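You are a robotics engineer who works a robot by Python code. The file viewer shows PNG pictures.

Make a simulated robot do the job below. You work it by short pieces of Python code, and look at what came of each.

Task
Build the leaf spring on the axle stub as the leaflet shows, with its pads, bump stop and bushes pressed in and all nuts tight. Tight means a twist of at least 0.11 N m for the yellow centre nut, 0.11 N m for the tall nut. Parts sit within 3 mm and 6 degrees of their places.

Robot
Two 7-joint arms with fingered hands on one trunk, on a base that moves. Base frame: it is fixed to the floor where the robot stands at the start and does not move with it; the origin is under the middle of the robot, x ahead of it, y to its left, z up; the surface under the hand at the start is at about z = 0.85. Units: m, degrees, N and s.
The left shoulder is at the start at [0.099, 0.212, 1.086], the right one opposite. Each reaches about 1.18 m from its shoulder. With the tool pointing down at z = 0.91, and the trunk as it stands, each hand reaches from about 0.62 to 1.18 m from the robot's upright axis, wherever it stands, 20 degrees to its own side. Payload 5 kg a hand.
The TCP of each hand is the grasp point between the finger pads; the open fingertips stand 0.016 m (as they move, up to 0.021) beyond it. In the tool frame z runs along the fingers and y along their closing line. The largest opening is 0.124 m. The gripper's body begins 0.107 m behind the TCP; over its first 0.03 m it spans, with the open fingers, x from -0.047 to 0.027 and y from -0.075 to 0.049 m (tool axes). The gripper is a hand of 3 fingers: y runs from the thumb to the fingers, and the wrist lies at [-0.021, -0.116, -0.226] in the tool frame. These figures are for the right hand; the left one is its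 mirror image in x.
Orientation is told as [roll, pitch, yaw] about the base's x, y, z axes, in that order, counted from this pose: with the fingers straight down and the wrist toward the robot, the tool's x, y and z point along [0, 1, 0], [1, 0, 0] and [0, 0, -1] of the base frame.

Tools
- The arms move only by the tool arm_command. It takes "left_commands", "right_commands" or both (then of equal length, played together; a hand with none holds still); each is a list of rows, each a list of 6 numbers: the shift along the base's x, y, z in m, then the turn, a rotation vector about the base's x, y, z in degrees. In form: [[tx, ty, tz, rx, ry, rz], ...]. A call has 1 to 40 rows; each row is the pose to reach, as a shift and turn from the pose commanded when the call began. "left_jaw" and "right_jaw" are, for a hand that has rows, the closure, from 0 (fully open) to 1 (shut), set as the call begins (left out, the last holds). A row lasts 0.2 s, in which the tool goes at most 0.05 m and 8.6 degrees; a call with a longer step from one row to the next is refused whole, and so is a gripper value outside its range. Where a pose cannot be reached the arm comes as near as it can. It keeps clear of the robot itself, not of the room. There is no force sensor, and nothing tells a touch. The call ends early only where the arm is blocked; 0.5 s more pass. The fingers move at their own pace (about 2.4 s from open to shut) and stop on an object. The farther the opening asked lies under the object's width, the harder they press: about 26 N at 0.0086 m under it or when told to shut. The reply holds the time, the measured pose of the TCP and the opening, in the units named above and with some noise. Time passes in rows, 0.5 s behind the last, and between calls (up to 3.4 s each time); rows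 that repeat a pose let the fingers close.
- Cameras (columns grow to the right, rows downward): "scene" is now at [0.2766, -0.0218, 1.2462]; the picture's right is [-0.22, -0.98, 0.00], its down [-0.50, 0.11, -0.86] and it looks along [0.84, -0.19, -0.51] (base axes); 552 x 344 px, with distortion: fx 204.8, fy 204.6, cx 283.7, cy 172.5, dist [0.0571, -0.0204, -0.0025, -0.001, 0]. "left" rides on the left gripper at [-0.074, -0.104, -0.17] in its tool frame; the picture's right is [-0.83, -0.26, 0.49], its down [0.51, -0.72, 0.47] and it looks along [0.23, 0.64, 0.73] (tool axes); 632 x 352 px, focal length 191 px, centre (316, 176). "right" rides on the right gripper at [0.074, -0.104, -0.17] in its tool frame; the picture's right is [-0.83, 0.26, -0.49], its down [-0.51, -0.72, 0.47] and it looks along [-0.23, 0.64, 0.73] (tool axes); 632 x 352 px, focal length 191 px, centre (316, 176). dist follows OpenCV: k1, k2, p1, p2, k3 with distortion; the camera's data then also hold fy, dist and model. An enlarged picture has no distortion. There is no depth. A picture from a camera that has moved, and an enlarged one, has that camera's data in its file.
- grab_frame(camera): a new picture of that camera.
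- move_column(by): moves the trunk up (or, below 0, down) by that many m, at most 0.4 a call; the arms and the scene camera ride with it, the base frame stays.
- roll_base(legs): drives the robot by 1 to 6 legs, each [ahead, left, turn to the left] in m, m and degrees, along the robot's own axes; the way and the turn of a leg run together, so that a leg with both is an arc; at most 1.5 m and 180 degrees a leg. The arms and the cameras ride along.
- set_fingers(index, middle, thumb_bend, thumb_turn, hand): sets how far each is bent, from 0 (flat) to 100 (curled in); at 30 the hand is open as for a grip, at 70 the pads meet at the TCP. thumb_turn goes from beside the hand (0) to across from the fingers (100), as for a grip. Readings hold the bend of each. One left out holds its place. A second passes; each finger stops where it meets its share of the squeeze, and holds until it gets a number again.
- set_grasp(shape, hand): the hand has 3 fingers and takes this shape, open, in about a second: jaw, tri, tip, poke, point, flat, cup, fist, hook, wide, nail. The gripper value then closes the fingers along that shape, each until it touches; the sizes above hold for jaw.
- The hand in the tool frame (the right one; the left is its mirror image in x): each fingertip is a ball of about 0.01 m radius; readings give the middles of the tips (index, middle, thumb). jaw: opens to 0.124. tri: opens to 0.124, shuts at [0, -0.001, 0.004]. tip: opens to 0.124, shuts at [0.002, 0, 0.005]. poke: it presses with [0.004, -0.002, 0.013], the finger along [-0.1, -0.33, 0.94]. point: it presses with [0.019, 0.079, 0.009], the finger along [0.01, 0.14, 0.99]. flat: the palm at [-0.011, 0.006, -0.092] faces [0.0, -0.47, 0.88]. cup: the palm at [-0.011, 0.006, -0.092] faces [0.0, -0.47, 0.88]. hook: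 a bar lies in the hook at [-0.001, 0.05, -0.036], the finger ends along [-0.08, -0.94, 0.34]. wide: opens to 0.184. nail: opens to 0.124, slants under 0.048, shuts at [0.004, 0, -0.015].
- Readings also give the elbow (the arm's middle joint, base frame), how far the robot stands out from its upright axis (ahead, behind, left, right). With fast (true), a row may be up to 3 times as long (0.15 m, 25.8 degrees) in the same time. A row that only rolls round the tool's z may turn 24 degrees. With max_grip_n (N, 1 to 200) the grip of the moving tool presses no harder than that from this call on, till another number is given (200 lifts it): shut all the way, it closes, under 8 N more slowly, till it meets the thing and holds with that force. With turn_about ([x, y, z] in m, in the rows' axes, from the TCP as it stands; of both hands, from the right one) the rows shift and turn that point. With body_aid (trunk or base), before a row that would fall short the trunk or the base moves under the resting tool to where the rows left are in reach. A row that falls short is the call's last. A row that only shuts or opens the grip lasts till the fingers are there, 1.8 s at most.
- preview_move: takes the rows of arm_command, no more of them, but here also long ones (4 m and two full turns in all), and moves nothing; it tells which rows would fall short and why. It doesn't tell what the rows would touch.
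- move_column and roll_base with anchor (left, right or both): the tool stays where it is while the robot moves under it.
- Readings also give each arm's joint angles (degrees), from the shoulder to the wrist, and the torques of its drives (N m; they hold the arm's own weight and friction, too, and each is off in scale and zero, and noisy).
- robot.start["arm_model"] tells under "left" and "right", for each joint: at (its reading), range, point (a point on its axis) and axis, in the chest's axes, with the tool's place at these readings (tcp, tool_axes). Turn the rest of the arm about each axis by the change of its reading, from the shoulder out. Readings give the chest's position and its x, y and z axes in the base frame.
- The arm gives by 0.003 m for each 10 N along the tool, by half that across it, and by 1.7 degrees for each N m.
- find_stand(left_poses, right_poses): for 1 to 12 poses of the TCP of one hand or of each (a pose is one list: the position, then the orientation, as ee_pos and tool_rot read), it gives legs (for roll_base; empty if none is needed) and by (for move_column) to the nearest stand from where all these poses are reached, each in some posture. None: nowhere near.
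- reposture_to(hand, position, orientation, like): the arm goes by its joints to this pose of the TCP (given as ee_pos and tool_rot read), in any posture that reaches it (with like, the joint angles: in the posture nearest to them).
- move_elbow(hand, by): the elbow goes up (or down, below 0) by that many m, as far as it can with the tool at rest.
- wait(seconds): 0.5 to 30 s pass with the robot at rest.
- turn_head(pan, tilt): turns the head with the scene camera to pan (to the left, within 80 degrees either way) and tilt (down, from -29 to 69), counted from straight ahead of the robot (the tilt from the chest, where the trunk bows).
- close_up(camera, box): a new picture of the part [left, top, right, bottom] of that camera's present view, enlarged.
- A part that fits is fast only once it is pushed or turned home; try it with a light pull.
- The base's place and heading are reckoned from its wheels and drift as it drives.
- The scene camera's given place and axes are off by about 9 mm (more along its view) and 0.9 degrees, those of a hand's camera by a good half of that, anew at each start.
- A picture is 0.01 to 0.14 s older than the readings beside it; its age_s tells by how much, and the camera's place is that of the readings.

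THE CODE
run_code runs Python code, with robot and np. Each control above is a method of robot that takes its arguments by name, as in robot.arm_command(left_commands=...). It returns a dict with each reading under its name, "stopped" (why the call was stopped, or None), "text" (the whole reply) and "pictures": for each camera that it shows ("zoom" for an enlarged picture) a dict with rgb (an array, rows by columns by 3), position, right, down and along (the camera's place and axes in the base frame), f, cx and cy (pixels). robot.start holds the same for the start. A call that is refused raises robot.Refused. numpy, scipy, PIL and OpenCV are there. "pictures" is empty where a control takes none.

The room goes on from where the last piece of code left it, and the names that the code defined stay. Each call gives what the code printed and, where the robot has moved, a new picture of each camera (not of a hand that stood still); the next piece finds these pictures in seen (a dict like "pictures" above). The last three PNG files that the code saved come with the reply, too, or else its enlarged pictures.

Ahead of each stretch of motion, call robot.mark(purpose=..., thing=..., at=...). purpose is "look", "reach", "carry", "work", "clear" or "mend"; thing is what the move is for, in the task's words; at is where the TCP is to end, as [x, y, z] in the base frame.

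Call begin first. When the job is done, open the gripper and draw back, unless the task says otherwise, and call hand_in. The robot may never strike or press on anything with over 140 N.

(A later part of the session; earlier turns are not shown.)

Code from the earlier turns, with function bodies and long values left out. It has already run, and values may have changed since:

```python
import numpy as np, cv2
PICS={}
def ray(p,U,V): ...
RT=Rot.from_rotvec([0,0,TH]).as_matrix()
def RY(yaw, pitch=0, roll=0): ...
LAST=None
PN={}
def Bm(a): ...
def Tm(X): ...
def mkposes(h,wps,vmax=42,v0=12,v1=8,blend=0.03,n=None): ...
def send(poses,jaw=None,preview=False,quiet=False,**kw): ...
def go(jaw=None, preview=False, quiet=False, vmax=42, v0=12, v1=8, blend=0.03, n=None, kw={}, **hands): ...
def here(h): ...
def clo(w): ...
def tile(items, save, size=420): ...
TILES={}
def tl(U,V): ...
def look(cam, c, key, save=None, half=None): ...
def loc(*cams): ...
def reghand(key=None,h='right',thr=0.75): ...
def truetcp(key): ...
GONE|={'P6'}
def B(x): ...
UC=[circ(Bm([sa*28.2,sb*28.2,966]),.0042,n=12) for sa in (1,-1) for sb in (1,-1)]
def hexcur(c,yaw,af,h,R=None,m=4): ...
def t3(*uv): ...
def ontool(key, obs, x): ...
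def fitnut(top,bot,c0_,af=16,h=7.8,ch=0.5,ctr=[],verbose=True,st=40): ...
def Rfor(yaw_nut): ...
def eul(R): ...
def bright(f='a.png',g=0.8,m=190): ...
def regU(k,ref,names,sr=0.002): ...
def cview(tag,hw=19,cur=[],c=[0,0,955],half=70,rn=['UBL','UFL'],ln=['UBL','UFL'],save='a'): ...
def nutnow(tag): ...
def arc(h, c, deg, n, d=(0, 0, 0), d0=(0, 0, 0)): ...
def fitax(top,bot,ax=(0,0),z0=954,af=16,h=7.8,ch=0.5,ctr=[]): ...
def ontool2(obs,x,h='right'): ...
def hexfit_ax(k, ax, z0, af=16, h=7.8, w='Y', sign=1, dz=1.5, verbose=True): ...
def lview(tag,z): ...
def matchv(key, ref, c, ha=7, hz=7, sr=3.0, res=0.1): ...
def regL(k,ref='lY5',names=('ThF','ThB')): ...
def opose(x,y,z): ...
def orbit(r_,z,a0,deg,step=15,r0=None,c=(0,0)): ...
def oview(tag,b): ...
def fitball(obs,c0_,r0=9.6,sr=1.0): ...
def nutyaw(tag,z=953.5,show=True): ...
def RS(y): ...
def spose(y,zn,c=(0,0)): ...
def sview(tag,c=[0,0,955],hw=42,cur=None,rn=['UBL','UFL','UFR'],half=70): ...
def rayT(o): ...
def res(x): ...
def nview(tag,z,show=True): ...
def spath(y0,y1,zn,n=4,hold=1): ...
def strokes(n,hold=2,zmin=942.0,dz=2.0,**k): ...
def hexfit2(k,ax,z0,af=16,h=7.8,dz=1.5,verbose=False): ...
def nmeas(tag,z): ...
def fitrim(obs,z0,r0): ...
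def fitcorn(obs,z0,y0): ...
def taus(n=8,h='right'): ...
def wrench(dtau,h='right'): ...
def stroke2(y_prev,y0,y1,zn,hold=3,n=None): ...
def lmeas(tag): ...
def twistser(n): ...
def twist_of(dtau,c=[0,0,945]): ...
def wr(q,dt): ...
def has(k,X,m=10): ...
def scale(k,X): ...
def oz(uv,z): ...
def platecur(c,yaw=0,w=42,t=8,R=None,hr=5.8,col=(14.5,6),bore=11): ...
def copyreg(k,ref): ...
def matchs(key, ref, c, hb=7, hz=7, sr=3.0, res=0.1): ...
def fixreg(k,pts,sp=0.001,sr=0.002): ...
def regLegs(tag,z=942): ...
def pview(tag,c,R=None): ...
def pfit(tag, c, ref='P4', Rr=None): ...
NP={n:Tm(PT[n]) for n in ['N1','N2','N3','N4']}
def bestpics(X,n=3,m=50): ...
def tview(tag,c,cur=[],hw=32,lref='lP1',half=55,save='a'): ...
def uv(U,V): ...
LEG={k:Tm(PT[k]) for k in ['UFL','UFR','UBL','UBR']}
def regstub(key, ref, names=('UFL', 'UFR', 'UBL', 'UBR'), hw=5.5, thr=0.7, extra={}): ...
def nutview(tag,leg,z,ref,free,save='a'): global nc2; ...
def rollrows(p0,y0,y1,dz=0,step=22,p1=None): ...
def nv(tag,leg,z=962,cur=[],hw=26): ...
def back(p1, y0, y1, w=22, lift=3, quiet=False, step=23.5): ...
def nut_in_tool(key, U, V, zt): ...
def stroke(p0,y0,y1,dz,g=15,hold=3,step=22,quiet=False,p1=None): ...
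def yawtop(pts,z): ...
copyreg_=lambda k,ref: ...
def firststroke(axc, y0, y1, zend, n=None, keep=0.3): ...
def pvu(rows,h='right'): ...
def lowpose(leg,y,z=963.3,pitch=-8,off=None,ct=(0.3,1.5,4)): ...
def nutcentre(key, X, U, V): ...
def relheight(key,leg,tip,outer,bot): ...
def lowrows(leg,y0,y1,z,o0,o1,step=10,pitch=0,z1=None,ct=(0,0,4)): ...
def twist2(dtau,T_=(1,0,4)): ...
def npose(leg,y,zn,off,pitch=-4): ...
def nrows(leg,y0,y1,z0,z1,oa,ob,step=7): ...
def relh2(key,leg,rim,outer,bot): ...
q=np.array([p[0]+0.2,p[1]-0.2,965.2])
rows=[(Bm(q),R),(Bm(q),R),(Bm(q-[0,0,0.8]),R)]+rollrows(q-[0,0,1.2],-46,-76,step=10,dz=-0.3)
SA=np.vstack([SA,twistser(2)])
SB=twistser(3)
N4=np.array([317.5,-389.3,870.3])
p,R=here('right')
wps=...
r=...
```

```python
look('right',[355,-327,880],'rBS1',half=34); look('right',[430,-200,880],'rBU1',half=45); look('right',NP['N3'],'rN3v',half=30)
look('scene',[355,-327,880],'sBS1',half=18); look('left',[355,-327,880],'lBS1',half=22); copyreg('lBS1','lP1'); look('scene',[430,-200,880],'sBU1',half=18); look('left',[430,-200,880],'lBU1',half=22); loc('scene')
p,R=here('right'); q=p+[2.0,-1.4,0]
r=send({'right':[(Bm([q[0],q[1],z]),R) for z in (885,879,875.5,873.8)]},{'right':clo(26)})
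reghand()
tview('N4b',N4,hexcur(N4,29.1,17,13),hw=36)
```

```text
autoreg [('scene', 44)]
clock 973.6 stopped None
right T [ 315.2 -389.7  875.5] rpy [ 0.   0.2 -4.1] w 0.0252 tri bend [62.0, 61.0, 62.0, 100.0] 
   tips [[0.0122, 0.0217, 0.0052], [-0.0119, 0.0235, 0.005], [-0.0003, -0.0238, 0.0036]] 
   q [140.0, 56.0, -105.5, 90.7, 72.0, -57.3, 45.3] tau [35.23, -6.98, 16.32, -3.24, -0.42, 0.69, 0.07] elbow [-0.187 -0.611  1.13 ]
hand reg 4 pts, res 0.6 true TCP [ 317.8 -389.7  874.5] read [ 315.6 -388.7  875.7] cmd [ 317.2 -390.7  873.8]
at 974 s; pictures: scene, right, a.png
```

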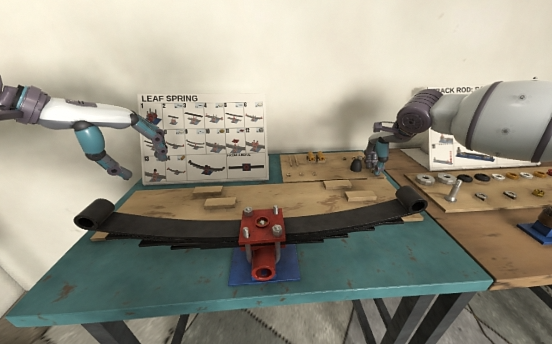

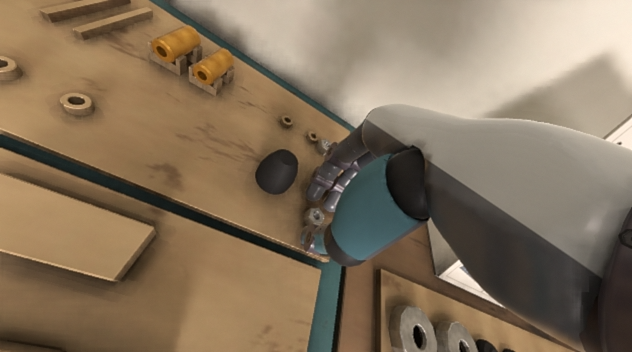

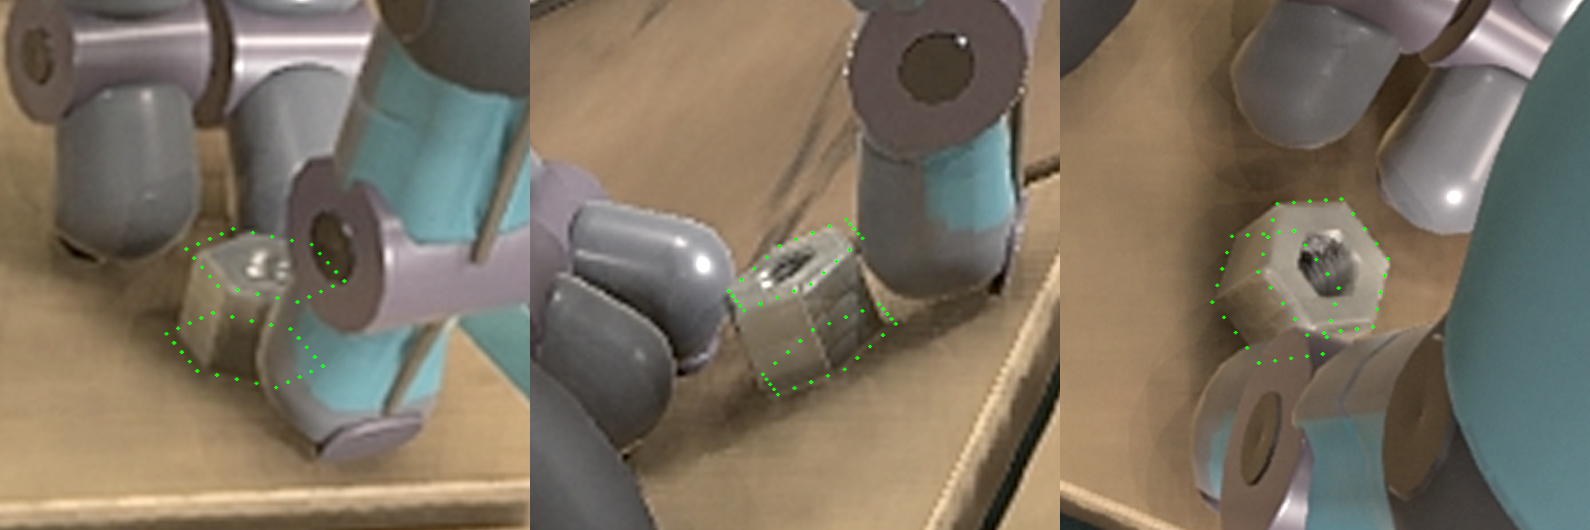

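```python
p,R=here('right'); q=p+[-0.4,0,-0.6]
r=send({'right':[(Bm(q),R)]*6},{'right':1.0},max_grip_n=5)
GONE.add('N4') if isinstance(GONE,set) else GONE.append('N4')
robot.mark(purpose='carry',thing='tall nut',at=list(Bm([28.2,-28,970])))
if r['right_gripper_width']<0.017:
    r=send({'right':[(Bm(q+[0,0,z]),R) for z in (5,13,26,42)]})
c2=N4+[0,0,41]
tview('N4d',c2-[0,0,5],hexcur(c2,29,17,13),hw=32)
```

```text
clock 975.5 stopped None
right T [ 315.1 -391.1  873.8] rpy [ 0.   0.1 -4.1] w 0.0093 tri bend [67.0, 69.0, 66.0, 100.0] 
   tips [[0.0117, 0.0154, 0.0052], [-0.012, 0.0113, 0.0049], [-0.0004, -0.016, 0.0036]] 
   q [139.9, 56.1, -105.4, 90.8, 71.9, -57.2, 45.4] tau [34.35, -6.17, 16.07, -3.09, -0.54, 0.53, 0.0] elbow [-0.192 -0.611  1.129]
clock 977.3 stopped None
right T [ 317.4 -389.6  915.6] rpy [ 0.   0.1 -4.1] w 0.0093 tri bend [67.0, 69.0, 66.0, 100.0] 
   tips [[0.0117, 0.0154, 0.0052], [-0.012, 0.0113, 0.0049], [-0.0004, -0.016, 0.0036]] 
   q [141.9, 55.8, -103.8, 90.1, 74.1, -60.2, 43.5] tau [36.37, -7.11, 17.08, -3.24, -0.58, 0.84, 0.12] elbow [-0.193 -0.609  1.146]
at 977 s; pictures: scene, right, a.png
```

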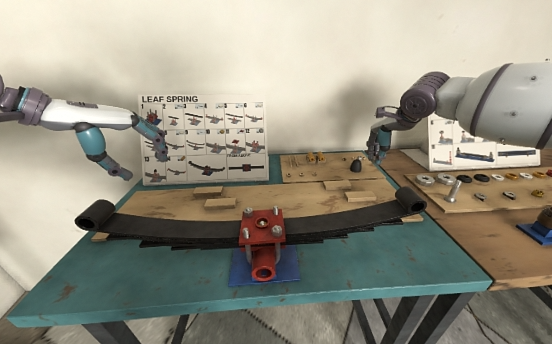

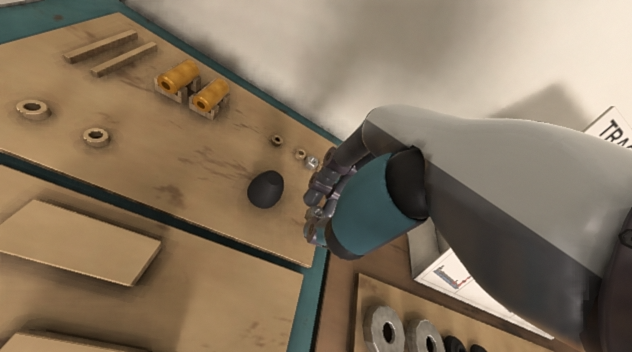

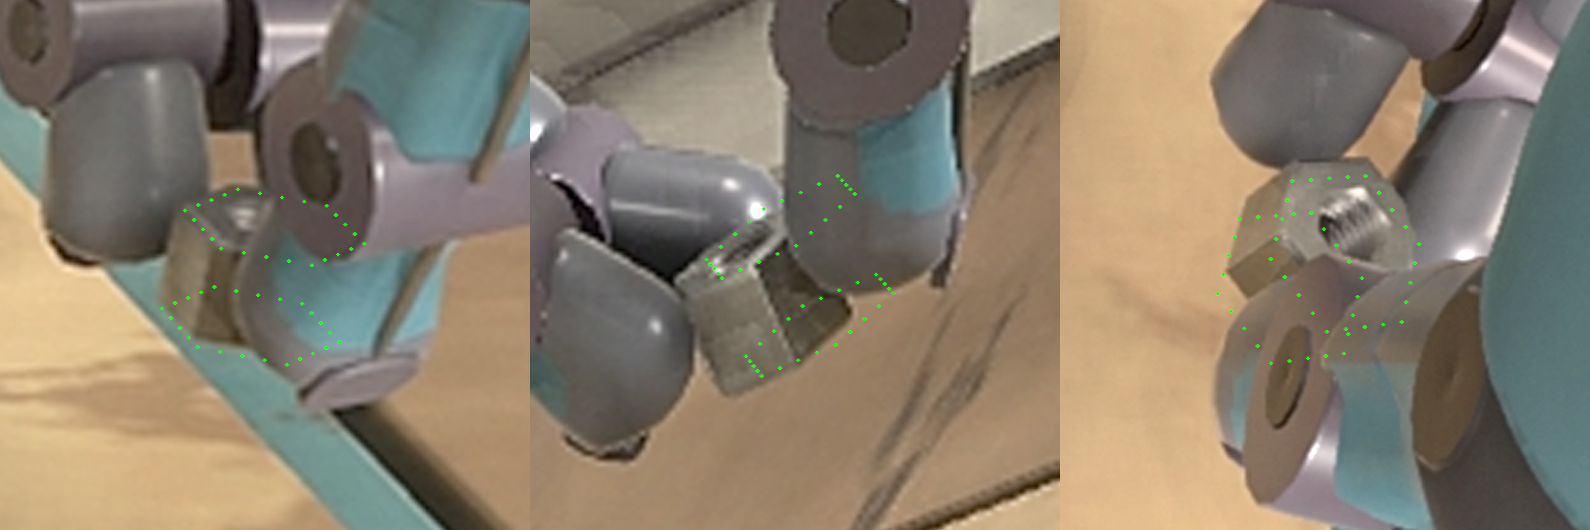

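```python
tgt=np.array([25.4,-26.7,988.8])
wps=[(np.array([290,-360,965]),RY(30)),(np.array([180,-215,1005]),RY(110)),(np.array([65,-65,1016]),RY(180)),(tgt+[3,-3,14],RY(198)),(tgt,RY(200))]
rows=mkposes('right',[(Bm(p_),R_) for p_,R_ in wps],40,12,5,0.03)
if pvu(rows):
    r=send({'right':rows})
    look('right',[0,0,955],'rC1w',half=60)
    c=np.array([28.2,-27.8,975]); look('scene',c,'sC1z',half=20); look('right',c,'rC1z',half=29); look('left',c,'lC1z',half=20); loc('scene'); copyreg('lC1z','lP8')
    tile([('rC1w',[10,-10,955],62,UC),('sC1z',c,24,UC)],'b',size=790); bright('b.png'); TW=dict(TILES)
    tile([('lC1z',c,18,UC),('rC1z',c,22,UC)],'a',size=790); bright('a.png')
```

```text
32 every row is in reach
clock 984.1 stopped None
right T [ 23.9 -25.7 990. ] rpy [   0.2    0.  -160. ] w 0.0093 tri bend [67.0, 70.0, 66.0, 100.0] 
   tips [[0.0139, 0.0153, 0.0045], [-0.0132, 0.0096, 0.0038], [-0.0004, -0.016, 0.0036]] 
   q [144.4, 21.2, -95.4, 95.3, 137.1, -111.2, -121.5] tau [38.64, 0.78, 15.1, -4.66, 0.79, -1.13, 0.2] elbow [-0.042 -0.376  1.207]
autoreg [('scene', 27)]
at 984 s; pictures: scene, right, b.png, a.png
```

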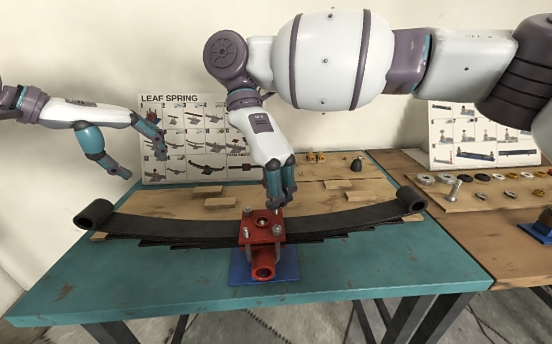

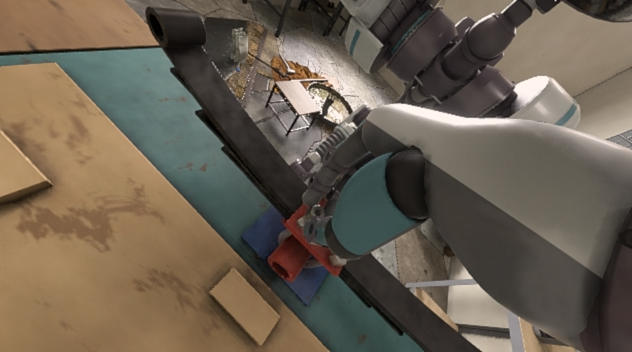

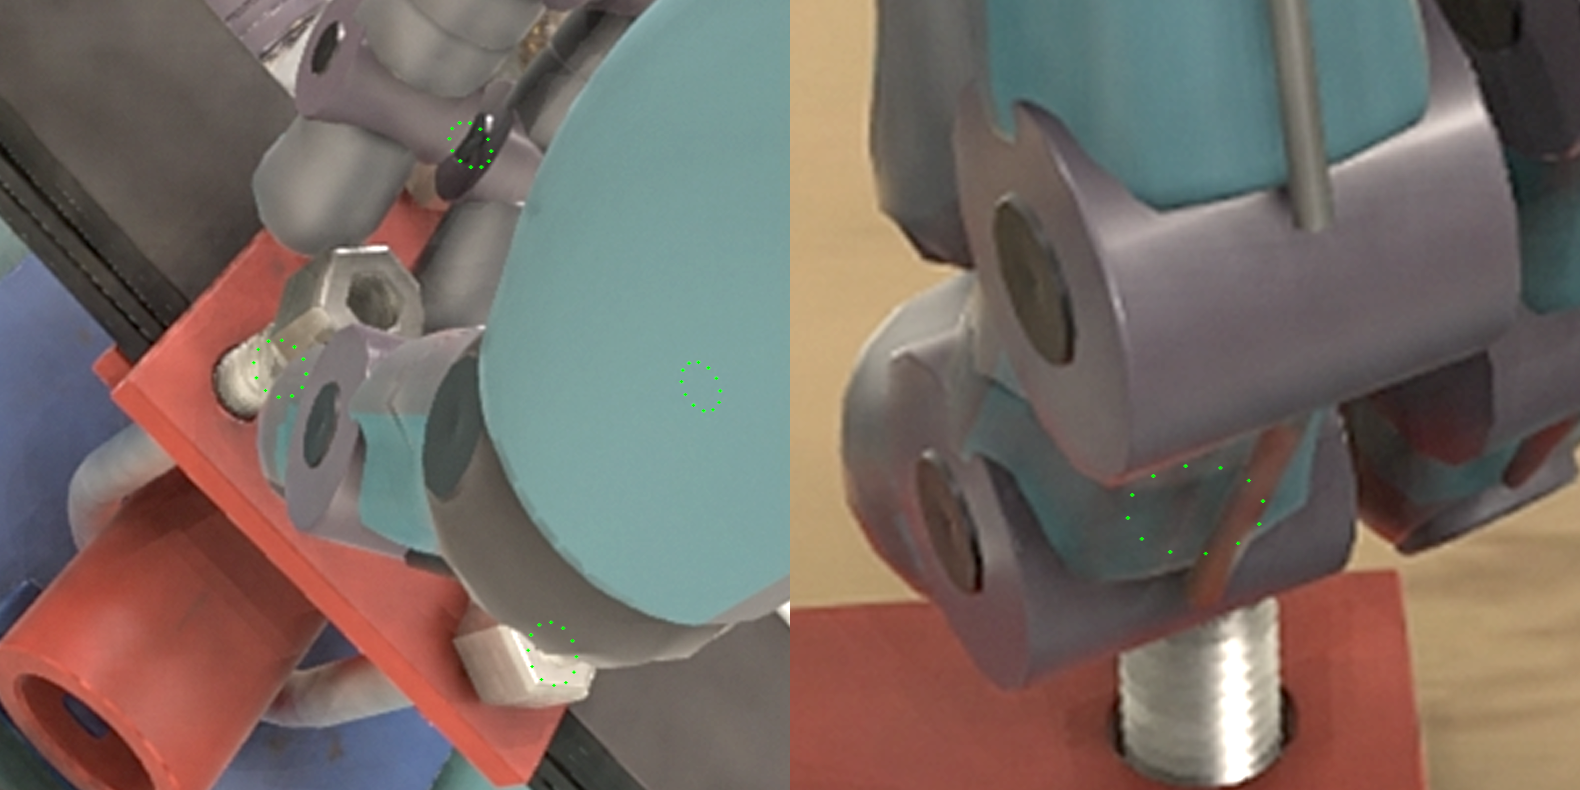

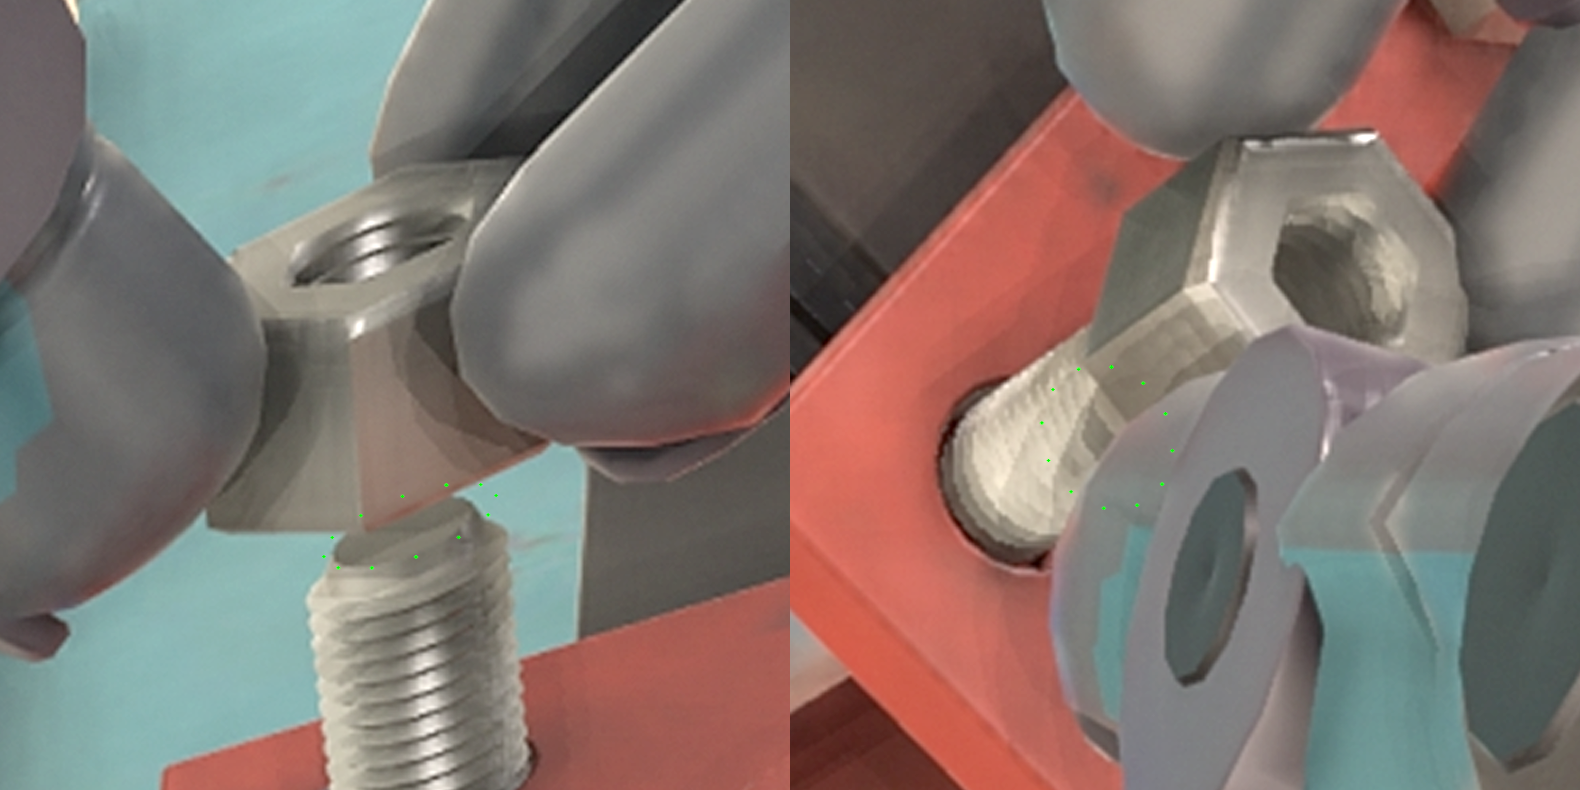

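```python
TL=dict(TILES)
tipL=uv(404,535)
top=[tl(355,333),tl(237,255),tl(1190,285),tl(1228,138),tl(1376,131),tl(1452,222)]
bot=[tl(364,530),tl(209,528),tl(550,443),tl(1123,215),tl(1088,362)]
ctr=[tl(380,250),tl(1345,272)]
legedge=[tl(1000,392),tl(1050,352),tl(1085,328)]
TILES.update(TW)
fixreg('lC1z',[(LEG['UBR'],tipL)])
fixreg('rC1w',[([41.7,-41.2,948.2],uv(129,378)),([41.7,42.8,948.2],uv(527,783)),([41.7,-41.2,940.2],uv(111,397))],sp=0.004,sr=0.002)
print(truetcp('rC1w'),here('right')[0])
for o in legedge:
    C,d=ray(*o); C=Tm(C); d=d@RT; n_=np.cross(d,[0,0,1]); n_/=np.linalg.norm(n_); print('leg edge dist',round((LEG['UBR']-C)@n_,2))
nc,ny,nR=fitnut(top,bot,[29,-28,985],af=17.4,h=12.4,ch=0.4,ctr=[],st=200)
nb=nc+nR@[0,0,-12.6]; print('bottom',nb)
cur=hexcur(nc,ny,17,12.2,nR)+[np.array([Bm(LEG['UBR']+[5.1*np.cos(a),5.1*np.sin(a),z]) for a in np.linspace(0,6.28,16)]) for z in (-2,-10,-17.8)]
tile([('lC1z',c,18,cur),('rC1z',c,22,cur)],'a',size=790); bright('a.png')
```

```text
[ 30.2063 -26.0201 989.1671] [ 25.4 -26.7 988.8]
leg edge dist 4.57
leg edge dist 4.78
leg edge dist 4.74
nut [ 27.2 -26.6 985.4] yaw 51.9 tilt about a,b [ 0.4 -2.9] rms 0.93
bottom [ 27.8341 -26.5207 972.8478]
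at 984 s; pictures: a.png
```

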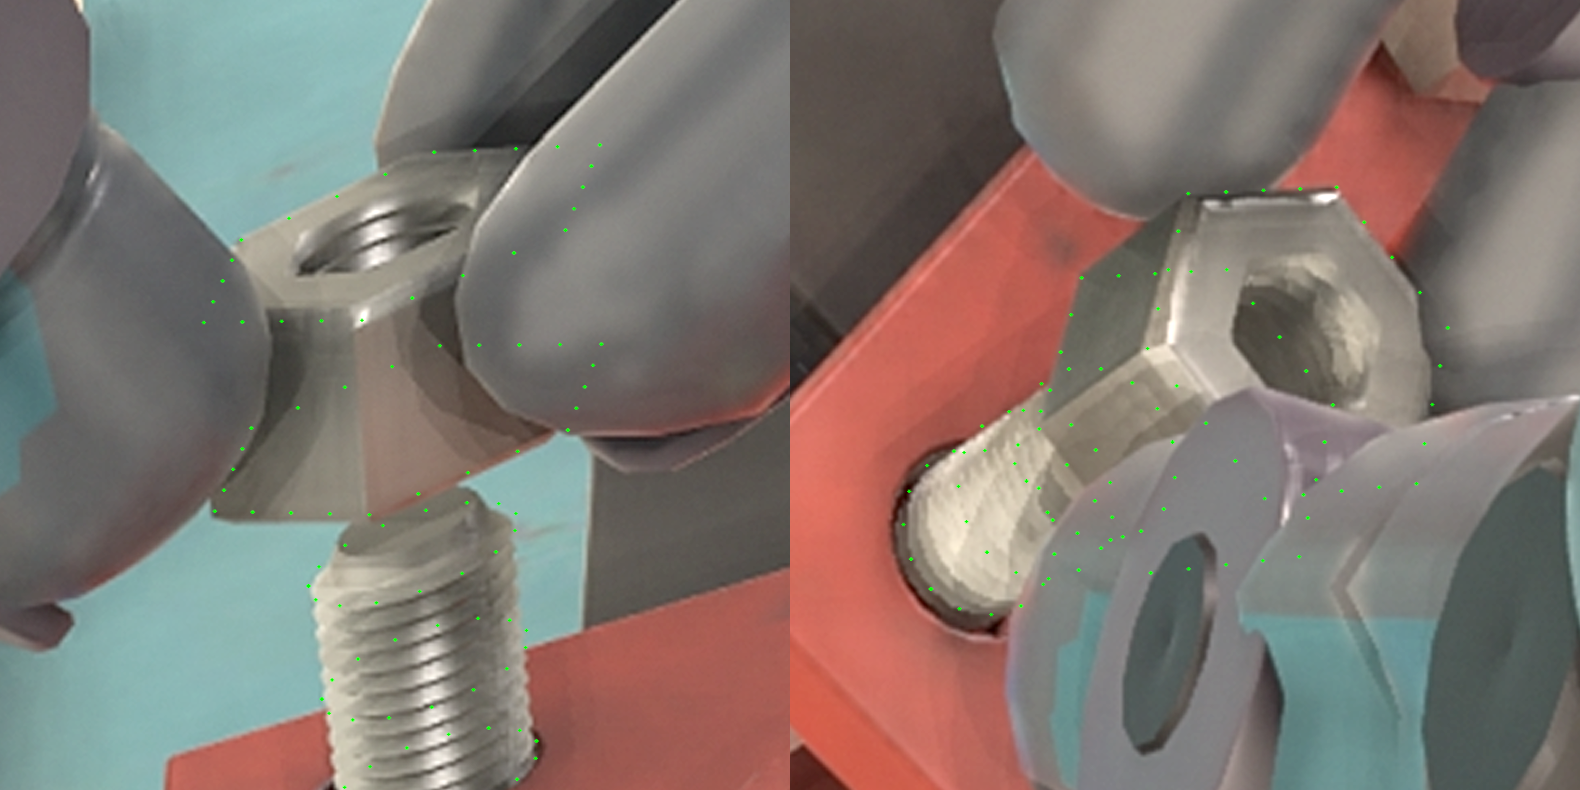

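```python
p,R=here('right')
r=send({'right':[(Bm(p+[0.1,-0.9,-2.5]),R),(Bm(p+[0.1,-1.1,-5]),R),(Bm(p+[0.1,-1.1,-7.5]),R),(Bm(p+[0.1,-1.1,-10.5]),R)]})
c=np.array([28.2,-27.8,966]); look('right',c,'rC2z',half=29); look('left',c,'lC2z',half=20); copyreg('lC2z','lC1z')
PN[PICS['rC2z']['pose']]=PN[PICS['rC1w']['pose']].copy()
cur=hexcur([28.2,-27.8,975.2],ny,17,12.2)
tile([('lC2z',c,18,cur),('rC2z',c,22,cur)],'a',size=790); bright('a.png')
```

```text
clock 985.1 stopped None
right T [ 24.5 -29.1 979.1] rpy [   0.2    0.  -160.1] w 0.0093 tri bend [67.0, 70.0, 66.0, 100.0] 
   tips [[0.0133, 0.0138, 0.0054], [-0.0132, 0.0096, 0.0038], [-0.0004, -0.016, 0.0036]] 
   q [143.5, 21.7, -95.5, 95.9, 136.2, -110.8, -121.6] tau [38.11, 1.4, 14.19, -3.64, 0.61, -1.34, 0.26] elbow [-0.04  -0.38   1.204]
at 985 s; pictures: scene, right, a.png
```

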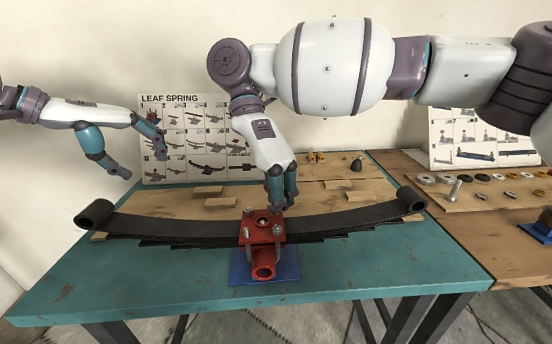

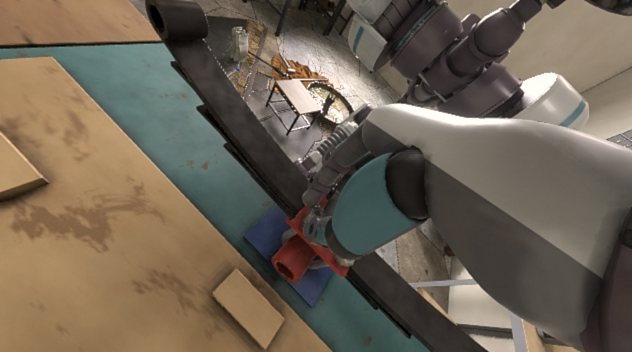

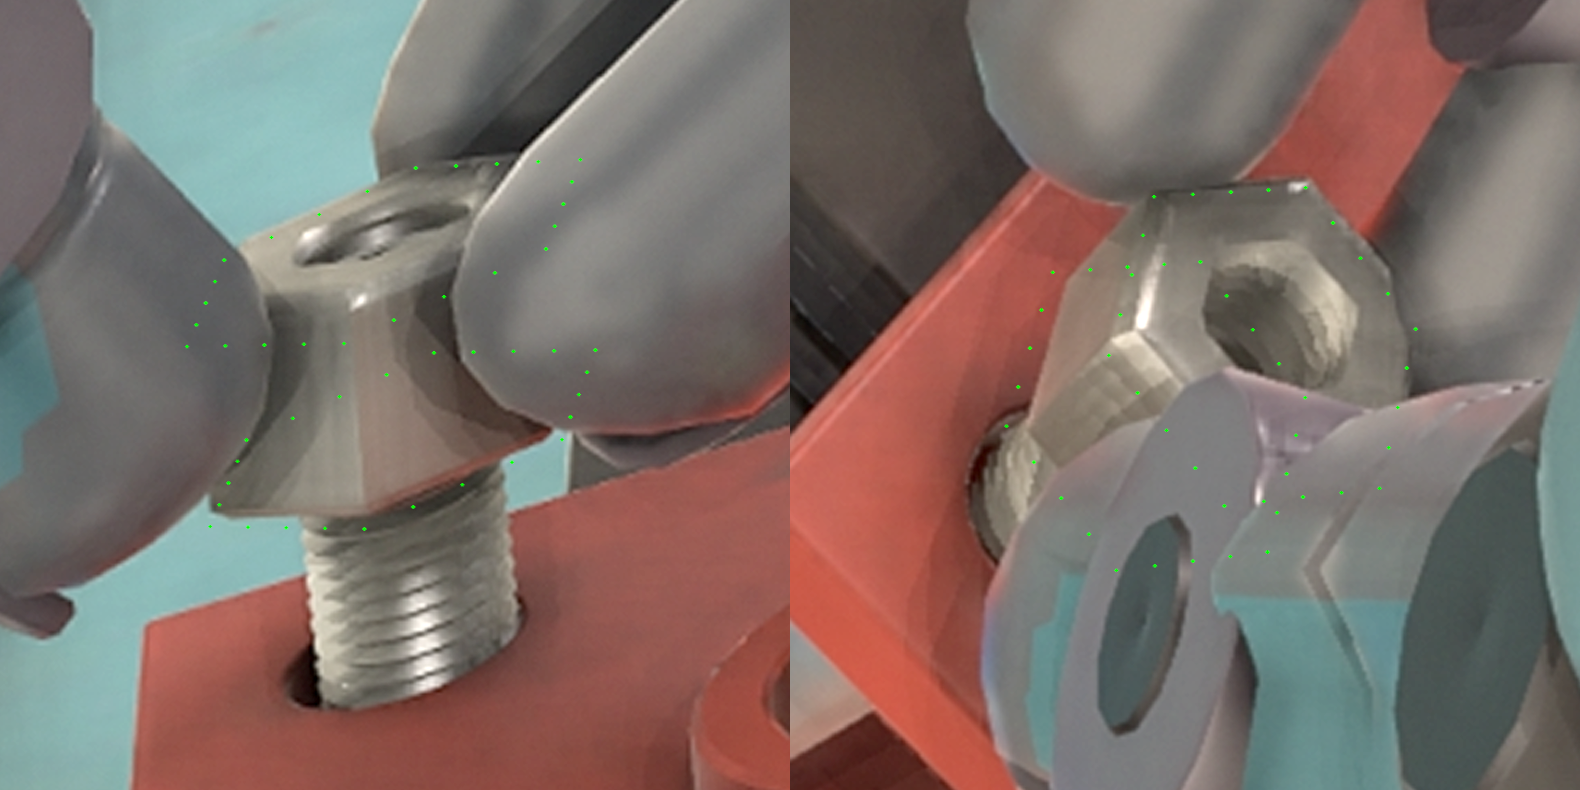

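```python
import inspect
print(here('right'))
```

```text
(array([ 25.5, -27.8, 978.3]), array([[-0.049 , -0.9988,  0.    ],
       [-0.9988,  0.049 ,  0.    ],
       [-0.    ,  0.    , -1.    ]]))
at 985 s; pictures: none, as the robot has not moved
```

```python
p,R=here('right')
rows=[(Bm(p+[0,0,-3]),R),(Bm(p+[0,0,-6]),R),(Bm(p+[0,0,-8.8]),R)]
send({'right':rows})
nv('D1',LEG['UBR'],z=962,cur=hexcur([28.2,-27.8,955.3],52,17,13) if False else [])
```

```text
clock 986.0 stopped None
right T [ 25.3 -26.5 971.5] rpy [   0.3   -0.1 -160.1] w 0.0093 tri bend [67.0, 70.0, 66.0, 100.0] 
   tips [[0.0133, 0.0138, 0.0054], [-0.0132, 0.0096, 0.0038], [-0.0004, -0.016, 0.0036]] 
   q [142.6, 21.4, -96.0, 95.9, 135.4, -110.1, -121.8] tau [38.36, 0.41, 14.4, -3.12, 0.66, -0.94, 0.09] elbow [-0.035 -0.376  1.201]
autoreg [('scene', 49)]
at 986 s; pictures: scene, right, a.png
```

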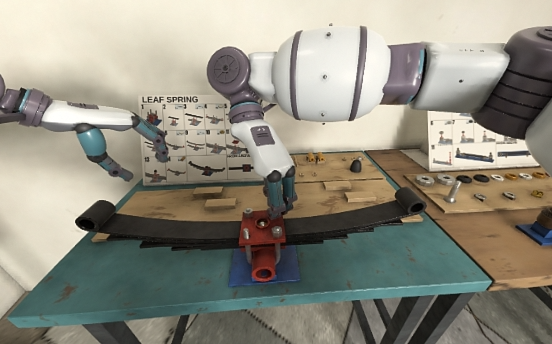

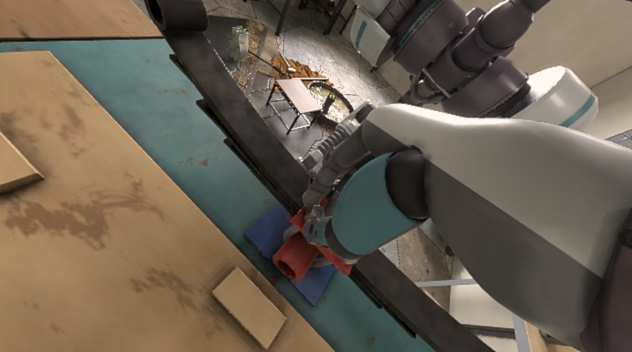

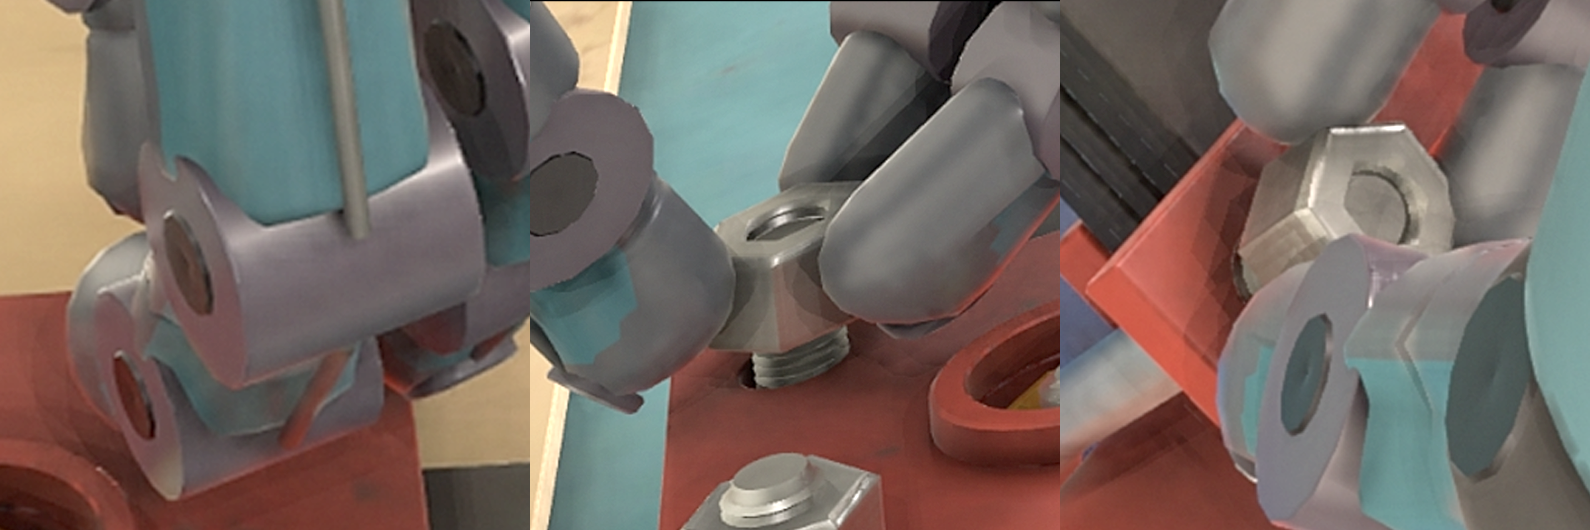

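```python
robot.mark(purpose='work',thing='tall nut',at=list(Bm([23.7,-27.8,968.6])))
rows=firststroke((23.7,-27.8),200,-70,968.6)
if pvu(rows):
    send({'right':rows},{'right':1.0},fast=True,max_grip_n=15)
    nv('D2',LEG['UBR'],z=962)
```

```text
14 every row is in reach
clock 989.5 stopped None
right T [ 23.1 -26.3 969.2] rpy [  0.2   0.  -70.2] w 0.0092 tri bend [68.0, 70.0, 66.0, 100.0] 
   tips [[0.0115, 0.0142, 0.0041], [-0.0126, 0.0091, 0.0039], [-0.0003, -0.0152, 0.0032]] 
   q [157.1, 18.4, -105.0, 116.2, 101.7, -108.9, 159.6] tau [33.83, 3.6, 12.16, -6.56, -0.32, -2.1, 0.09] elbow [-0.071 -0.352  1.301]
autoreg [('scene', 32)]
at 990 s; pictures: scene, right, a.png
```

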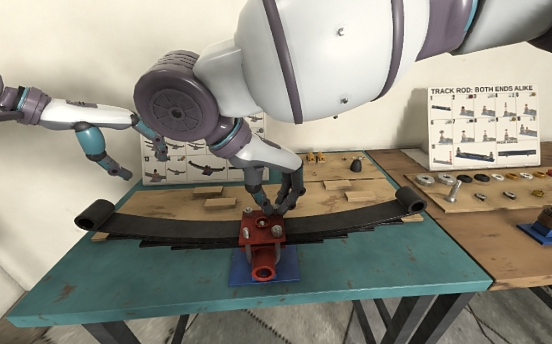

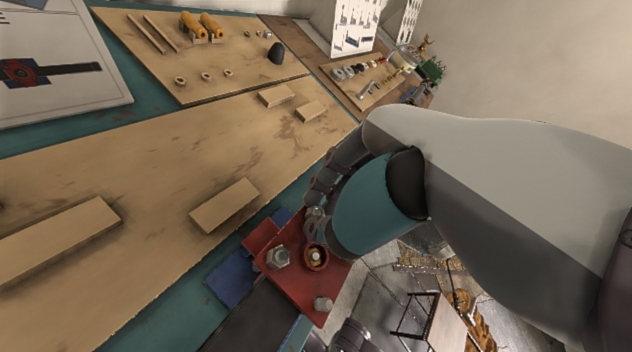

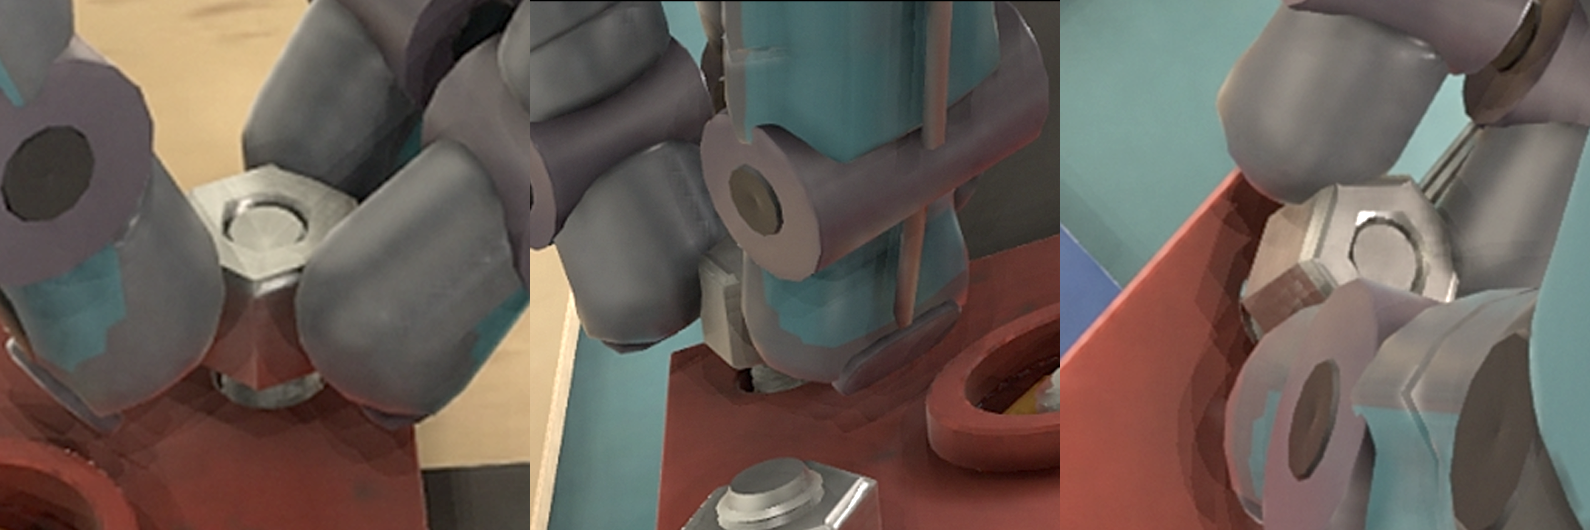

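```python
for z in (968.0,967.4):
    pc=np.array([23.5,-27.7,z])
    back(pc,-70,230,quiet=True)
    stroke(pc,230,-70,-1.2)
nv('D3',LEG['UBR'],z=962)
```

```text
clock 999.7 stopped None
right T [ 24.1 -26.8 966.9] rpy [  0.3   0.3 -70.1] w 0.0052 tri bend [68.0, 71.0, 65.0, 100.0] 
   tips [[0.012, 0.0112, 0.006], [-0.0128, 0.0068, 0.0043], [0.0007, -0.0159, 0.003]] 
   q [159.5, 17.9, -107.8, 116.4, 102.8, -105.9, 159.0] tau [31.47, 2.23, 12.25, -7.92, -0.75, -1.3, 0.18] elbow [-0.078 -0.347  1.32 ]
clock 1009.1 stopped None
right T [ 22.2 -26.3 967.5] rpy [  0.1   0.2 -70.2] w 0.0065 tri bend [69.0, 70.0, 68.0, 100.0] 
   tips [[0.0129, 0.0124, 0.0039], [-0.0133, 0.0099, 0.0032], [-0.0009, -0.0132, 0.003]] 
   q [159.5, 17.8, -107.8, 116.3, 102.9, -105.8, 159.2] tau [33.98, 4.35, 11.91, -8.03, -0.87, -3.27, 0.2] elbow [-0.08  -0.345  1.318]
autoreg [('scene', 37)]
at 1009 s; pictures: scene, right, a.png
```

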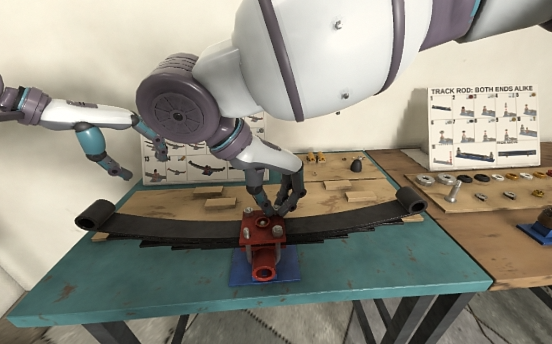

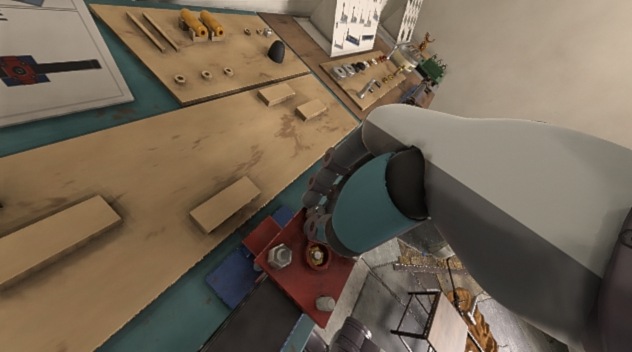

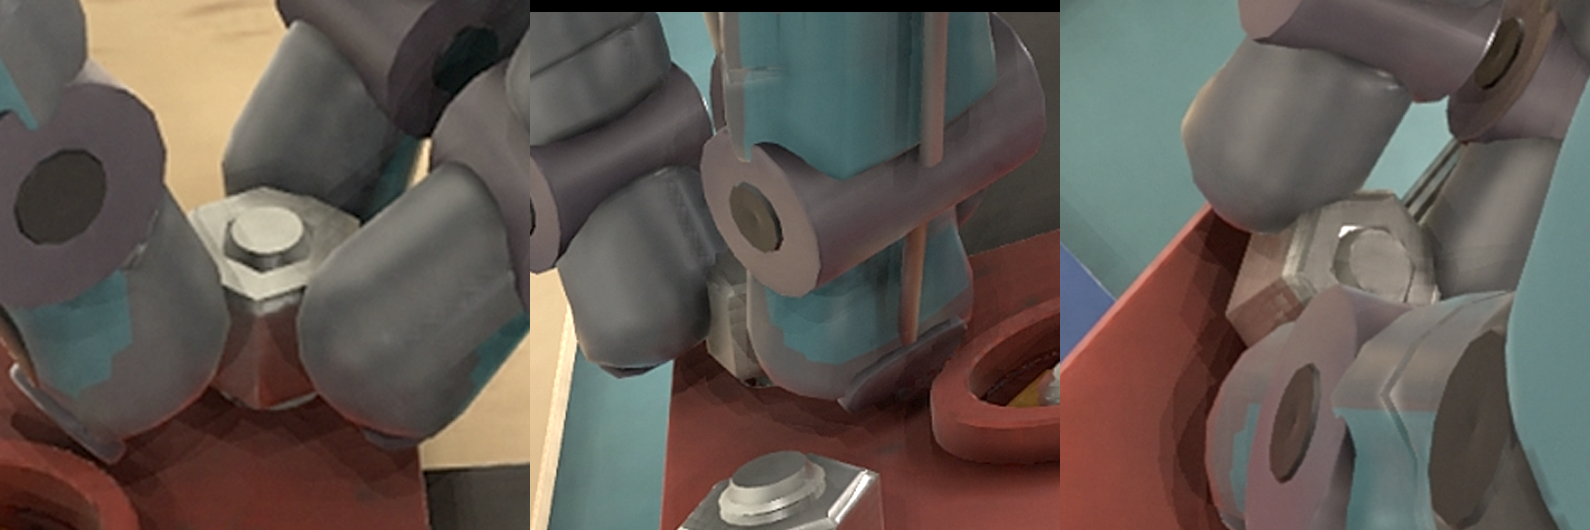

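```python
for z in (966.9,966.6):
    pc=np.array([23.5,-27.7,z])
    back(pc,-70,230,quiet=True)
    stroke(pc,230,-70,-1.2)
nv('D4',LEG['UBR'],z=958)
```

```text
clock 1018.5 stopped None
right T [ 22.9 -26.3 965. ] rpy [  0.4   0.5 -70.1] w 0.0096 tri bend [69.0, 70.0, 66.0, 100.0] 
   tips [[0.0145, 0.0114, 0.0046], [-0.0122, 0.0101, 0.003], [-0.0014, -0.0151, 0.0025]] 
   q [159.6, 18.0, -107.8, 116.5, 102.8, -105.6, 159.0] tau [32.04, 3.75, 11.52, -7.21, -0.93, -2.33, 0.18] elbow [-0.078 -0.348  1.317]
clock 1028.1 stopped None
right T [ 23.8 -27.6 966.4] rpy [  0.4   0.  -70.2] w 0.0054 tri bend [69.0, 71.0, 65.0, 100.0] 
   tips [[0.0136, 0.0093, 0.0048], [-0.0126, 0.0065, 0.0039], [-0.0002, -0.0171, 0.0029]] 
   q [159.3, 17.8, -107.8, 116.3, 102.6, -106.1, 159.1] tau [32.89, 2.39, 13.25, -7.22, -0.54, -0.67, 0.05] elbow [-0.079 -0.35   1.318]
autoreg [('scene', 40)]
at 1028 s; pictures: scene, a.png
```

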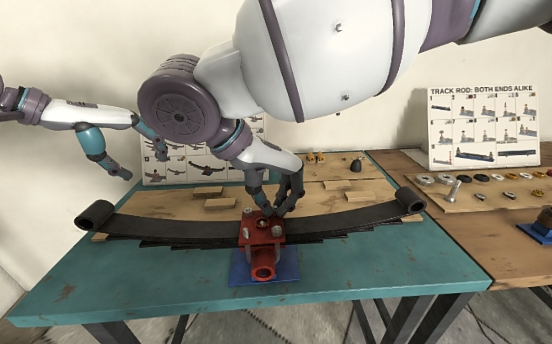

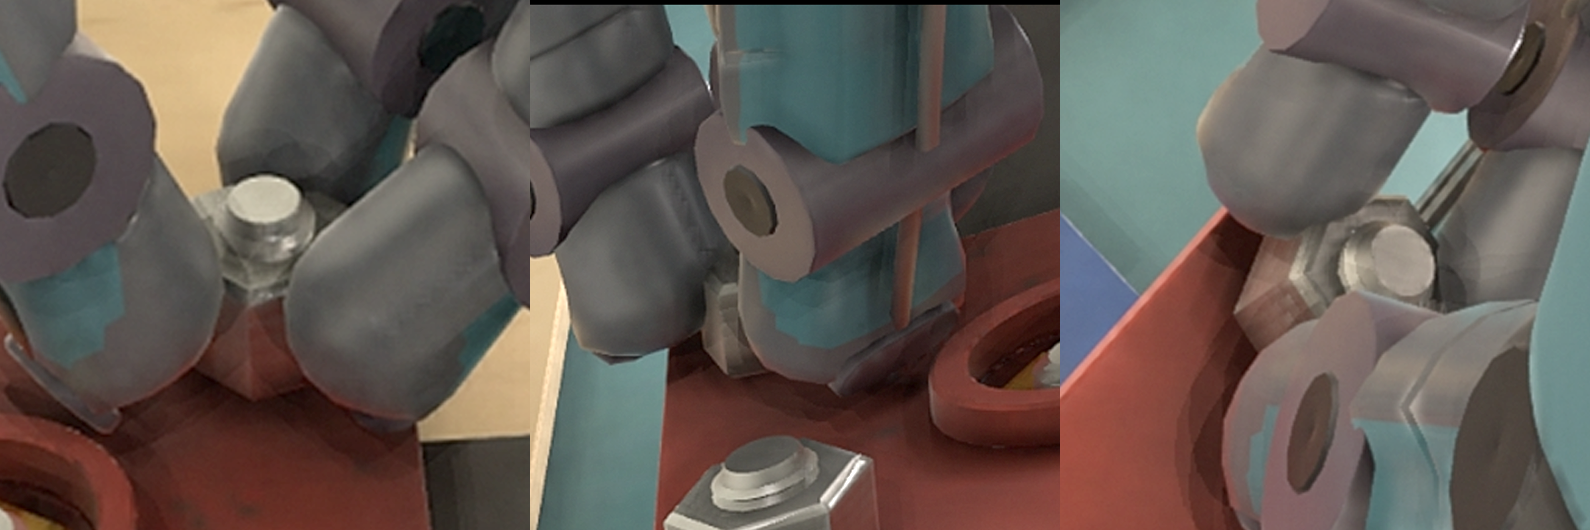

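```python
cU=np.array([28.2,28.4,957.]); cF=np.array([-28,-28.2,957.])
look('right',cU,'rD4u',half=24); look('left',cU,'lD4u',half=20); copyreg('lD4u','lP8'); look('scene',cF,'sD4f',half=14); look('scene',cU,'sD4u',half=14);loc('scene')
tile([('lD4u',cU,16,hexcur([28.2,28.4,948.2],37.5,17,12.5)),('sD4u',cU,16,hexcur([28.2,28.4,948.2],37.5,17,12.5)),('sD4f',cF,16,hexcur([-28,-28.2,948.2],43,17,12.5))],'a',size=530)
```

```text
autoreg [('scene', 39)]
at 1028 s; pictures: a.png
```

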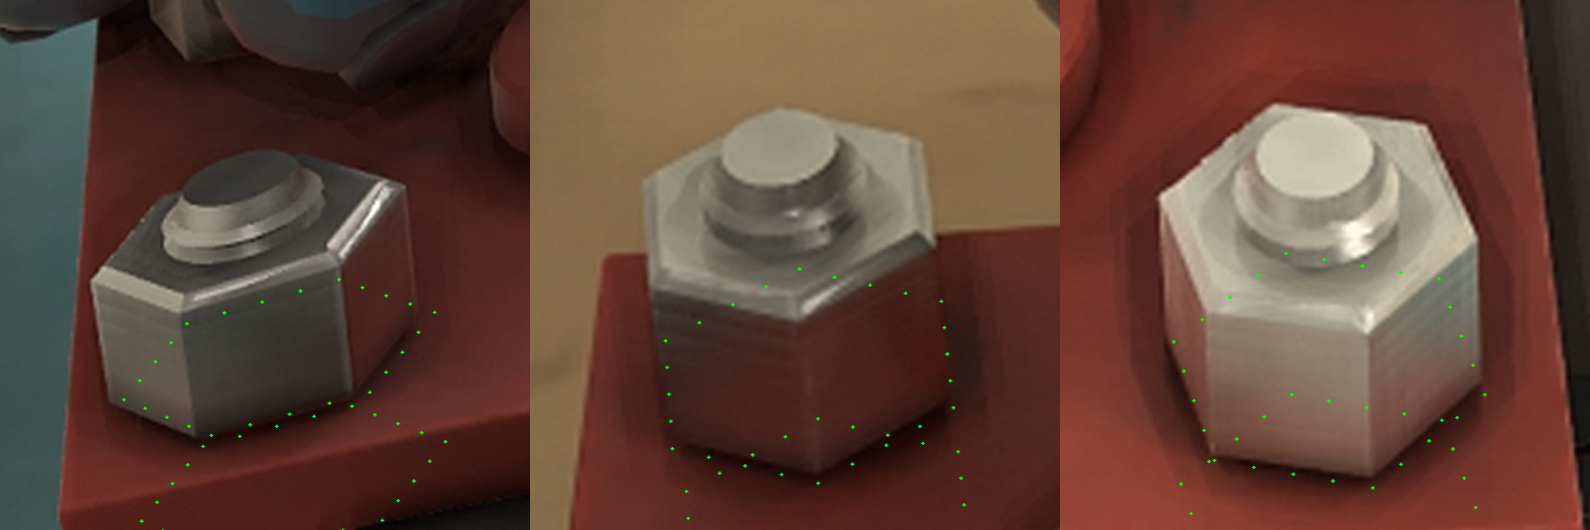

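```python
pc=np.array([24.2,-27.5,965.3])
back(pc,-70,110,w=24,quiet=True)
rows=[(Bm(pc),RY(110))]*3+rollrows(pc,110,68,step=14,p1=[25.2,-27.4,964.4])+rollrows(np.array([25.2,-27.4,964.4]),68,-5,step=12.5,p1=[25.4,-27.3,964.2])
send({'right':rows},{'right':1.0},fast=True,max_grip_n=200)
tauL=np.array(LAST['right_joint torques'])
nv('D5',LEG['UBR'],z=958)
```

```text
clock 1035.5 stopped None
right T [ 22.9 -27.1 964.3] rpy [ 0.2 -0.6 -4.6] w 0.0042 tri bend [71.0, 70.0, 69.0, 100.0] 
   tips [[0.0125, 0.0062, 0.0032], [-0.0125, 0.0098, 0.0029], [-0.0026, -0.0111, 0.0021]] 
   q [152.4, 34.8, -99.2, 132.0, 72.5, -87.1, 102.1] tau [31.81, -1.29, 13.19, -10.32, -2.66, -0.24, 0.44] elbow [-0.104 -0.477  1.251]
autoreg [('scene', 49)]
at 1036 s; pictures: scene, right, a.png
```

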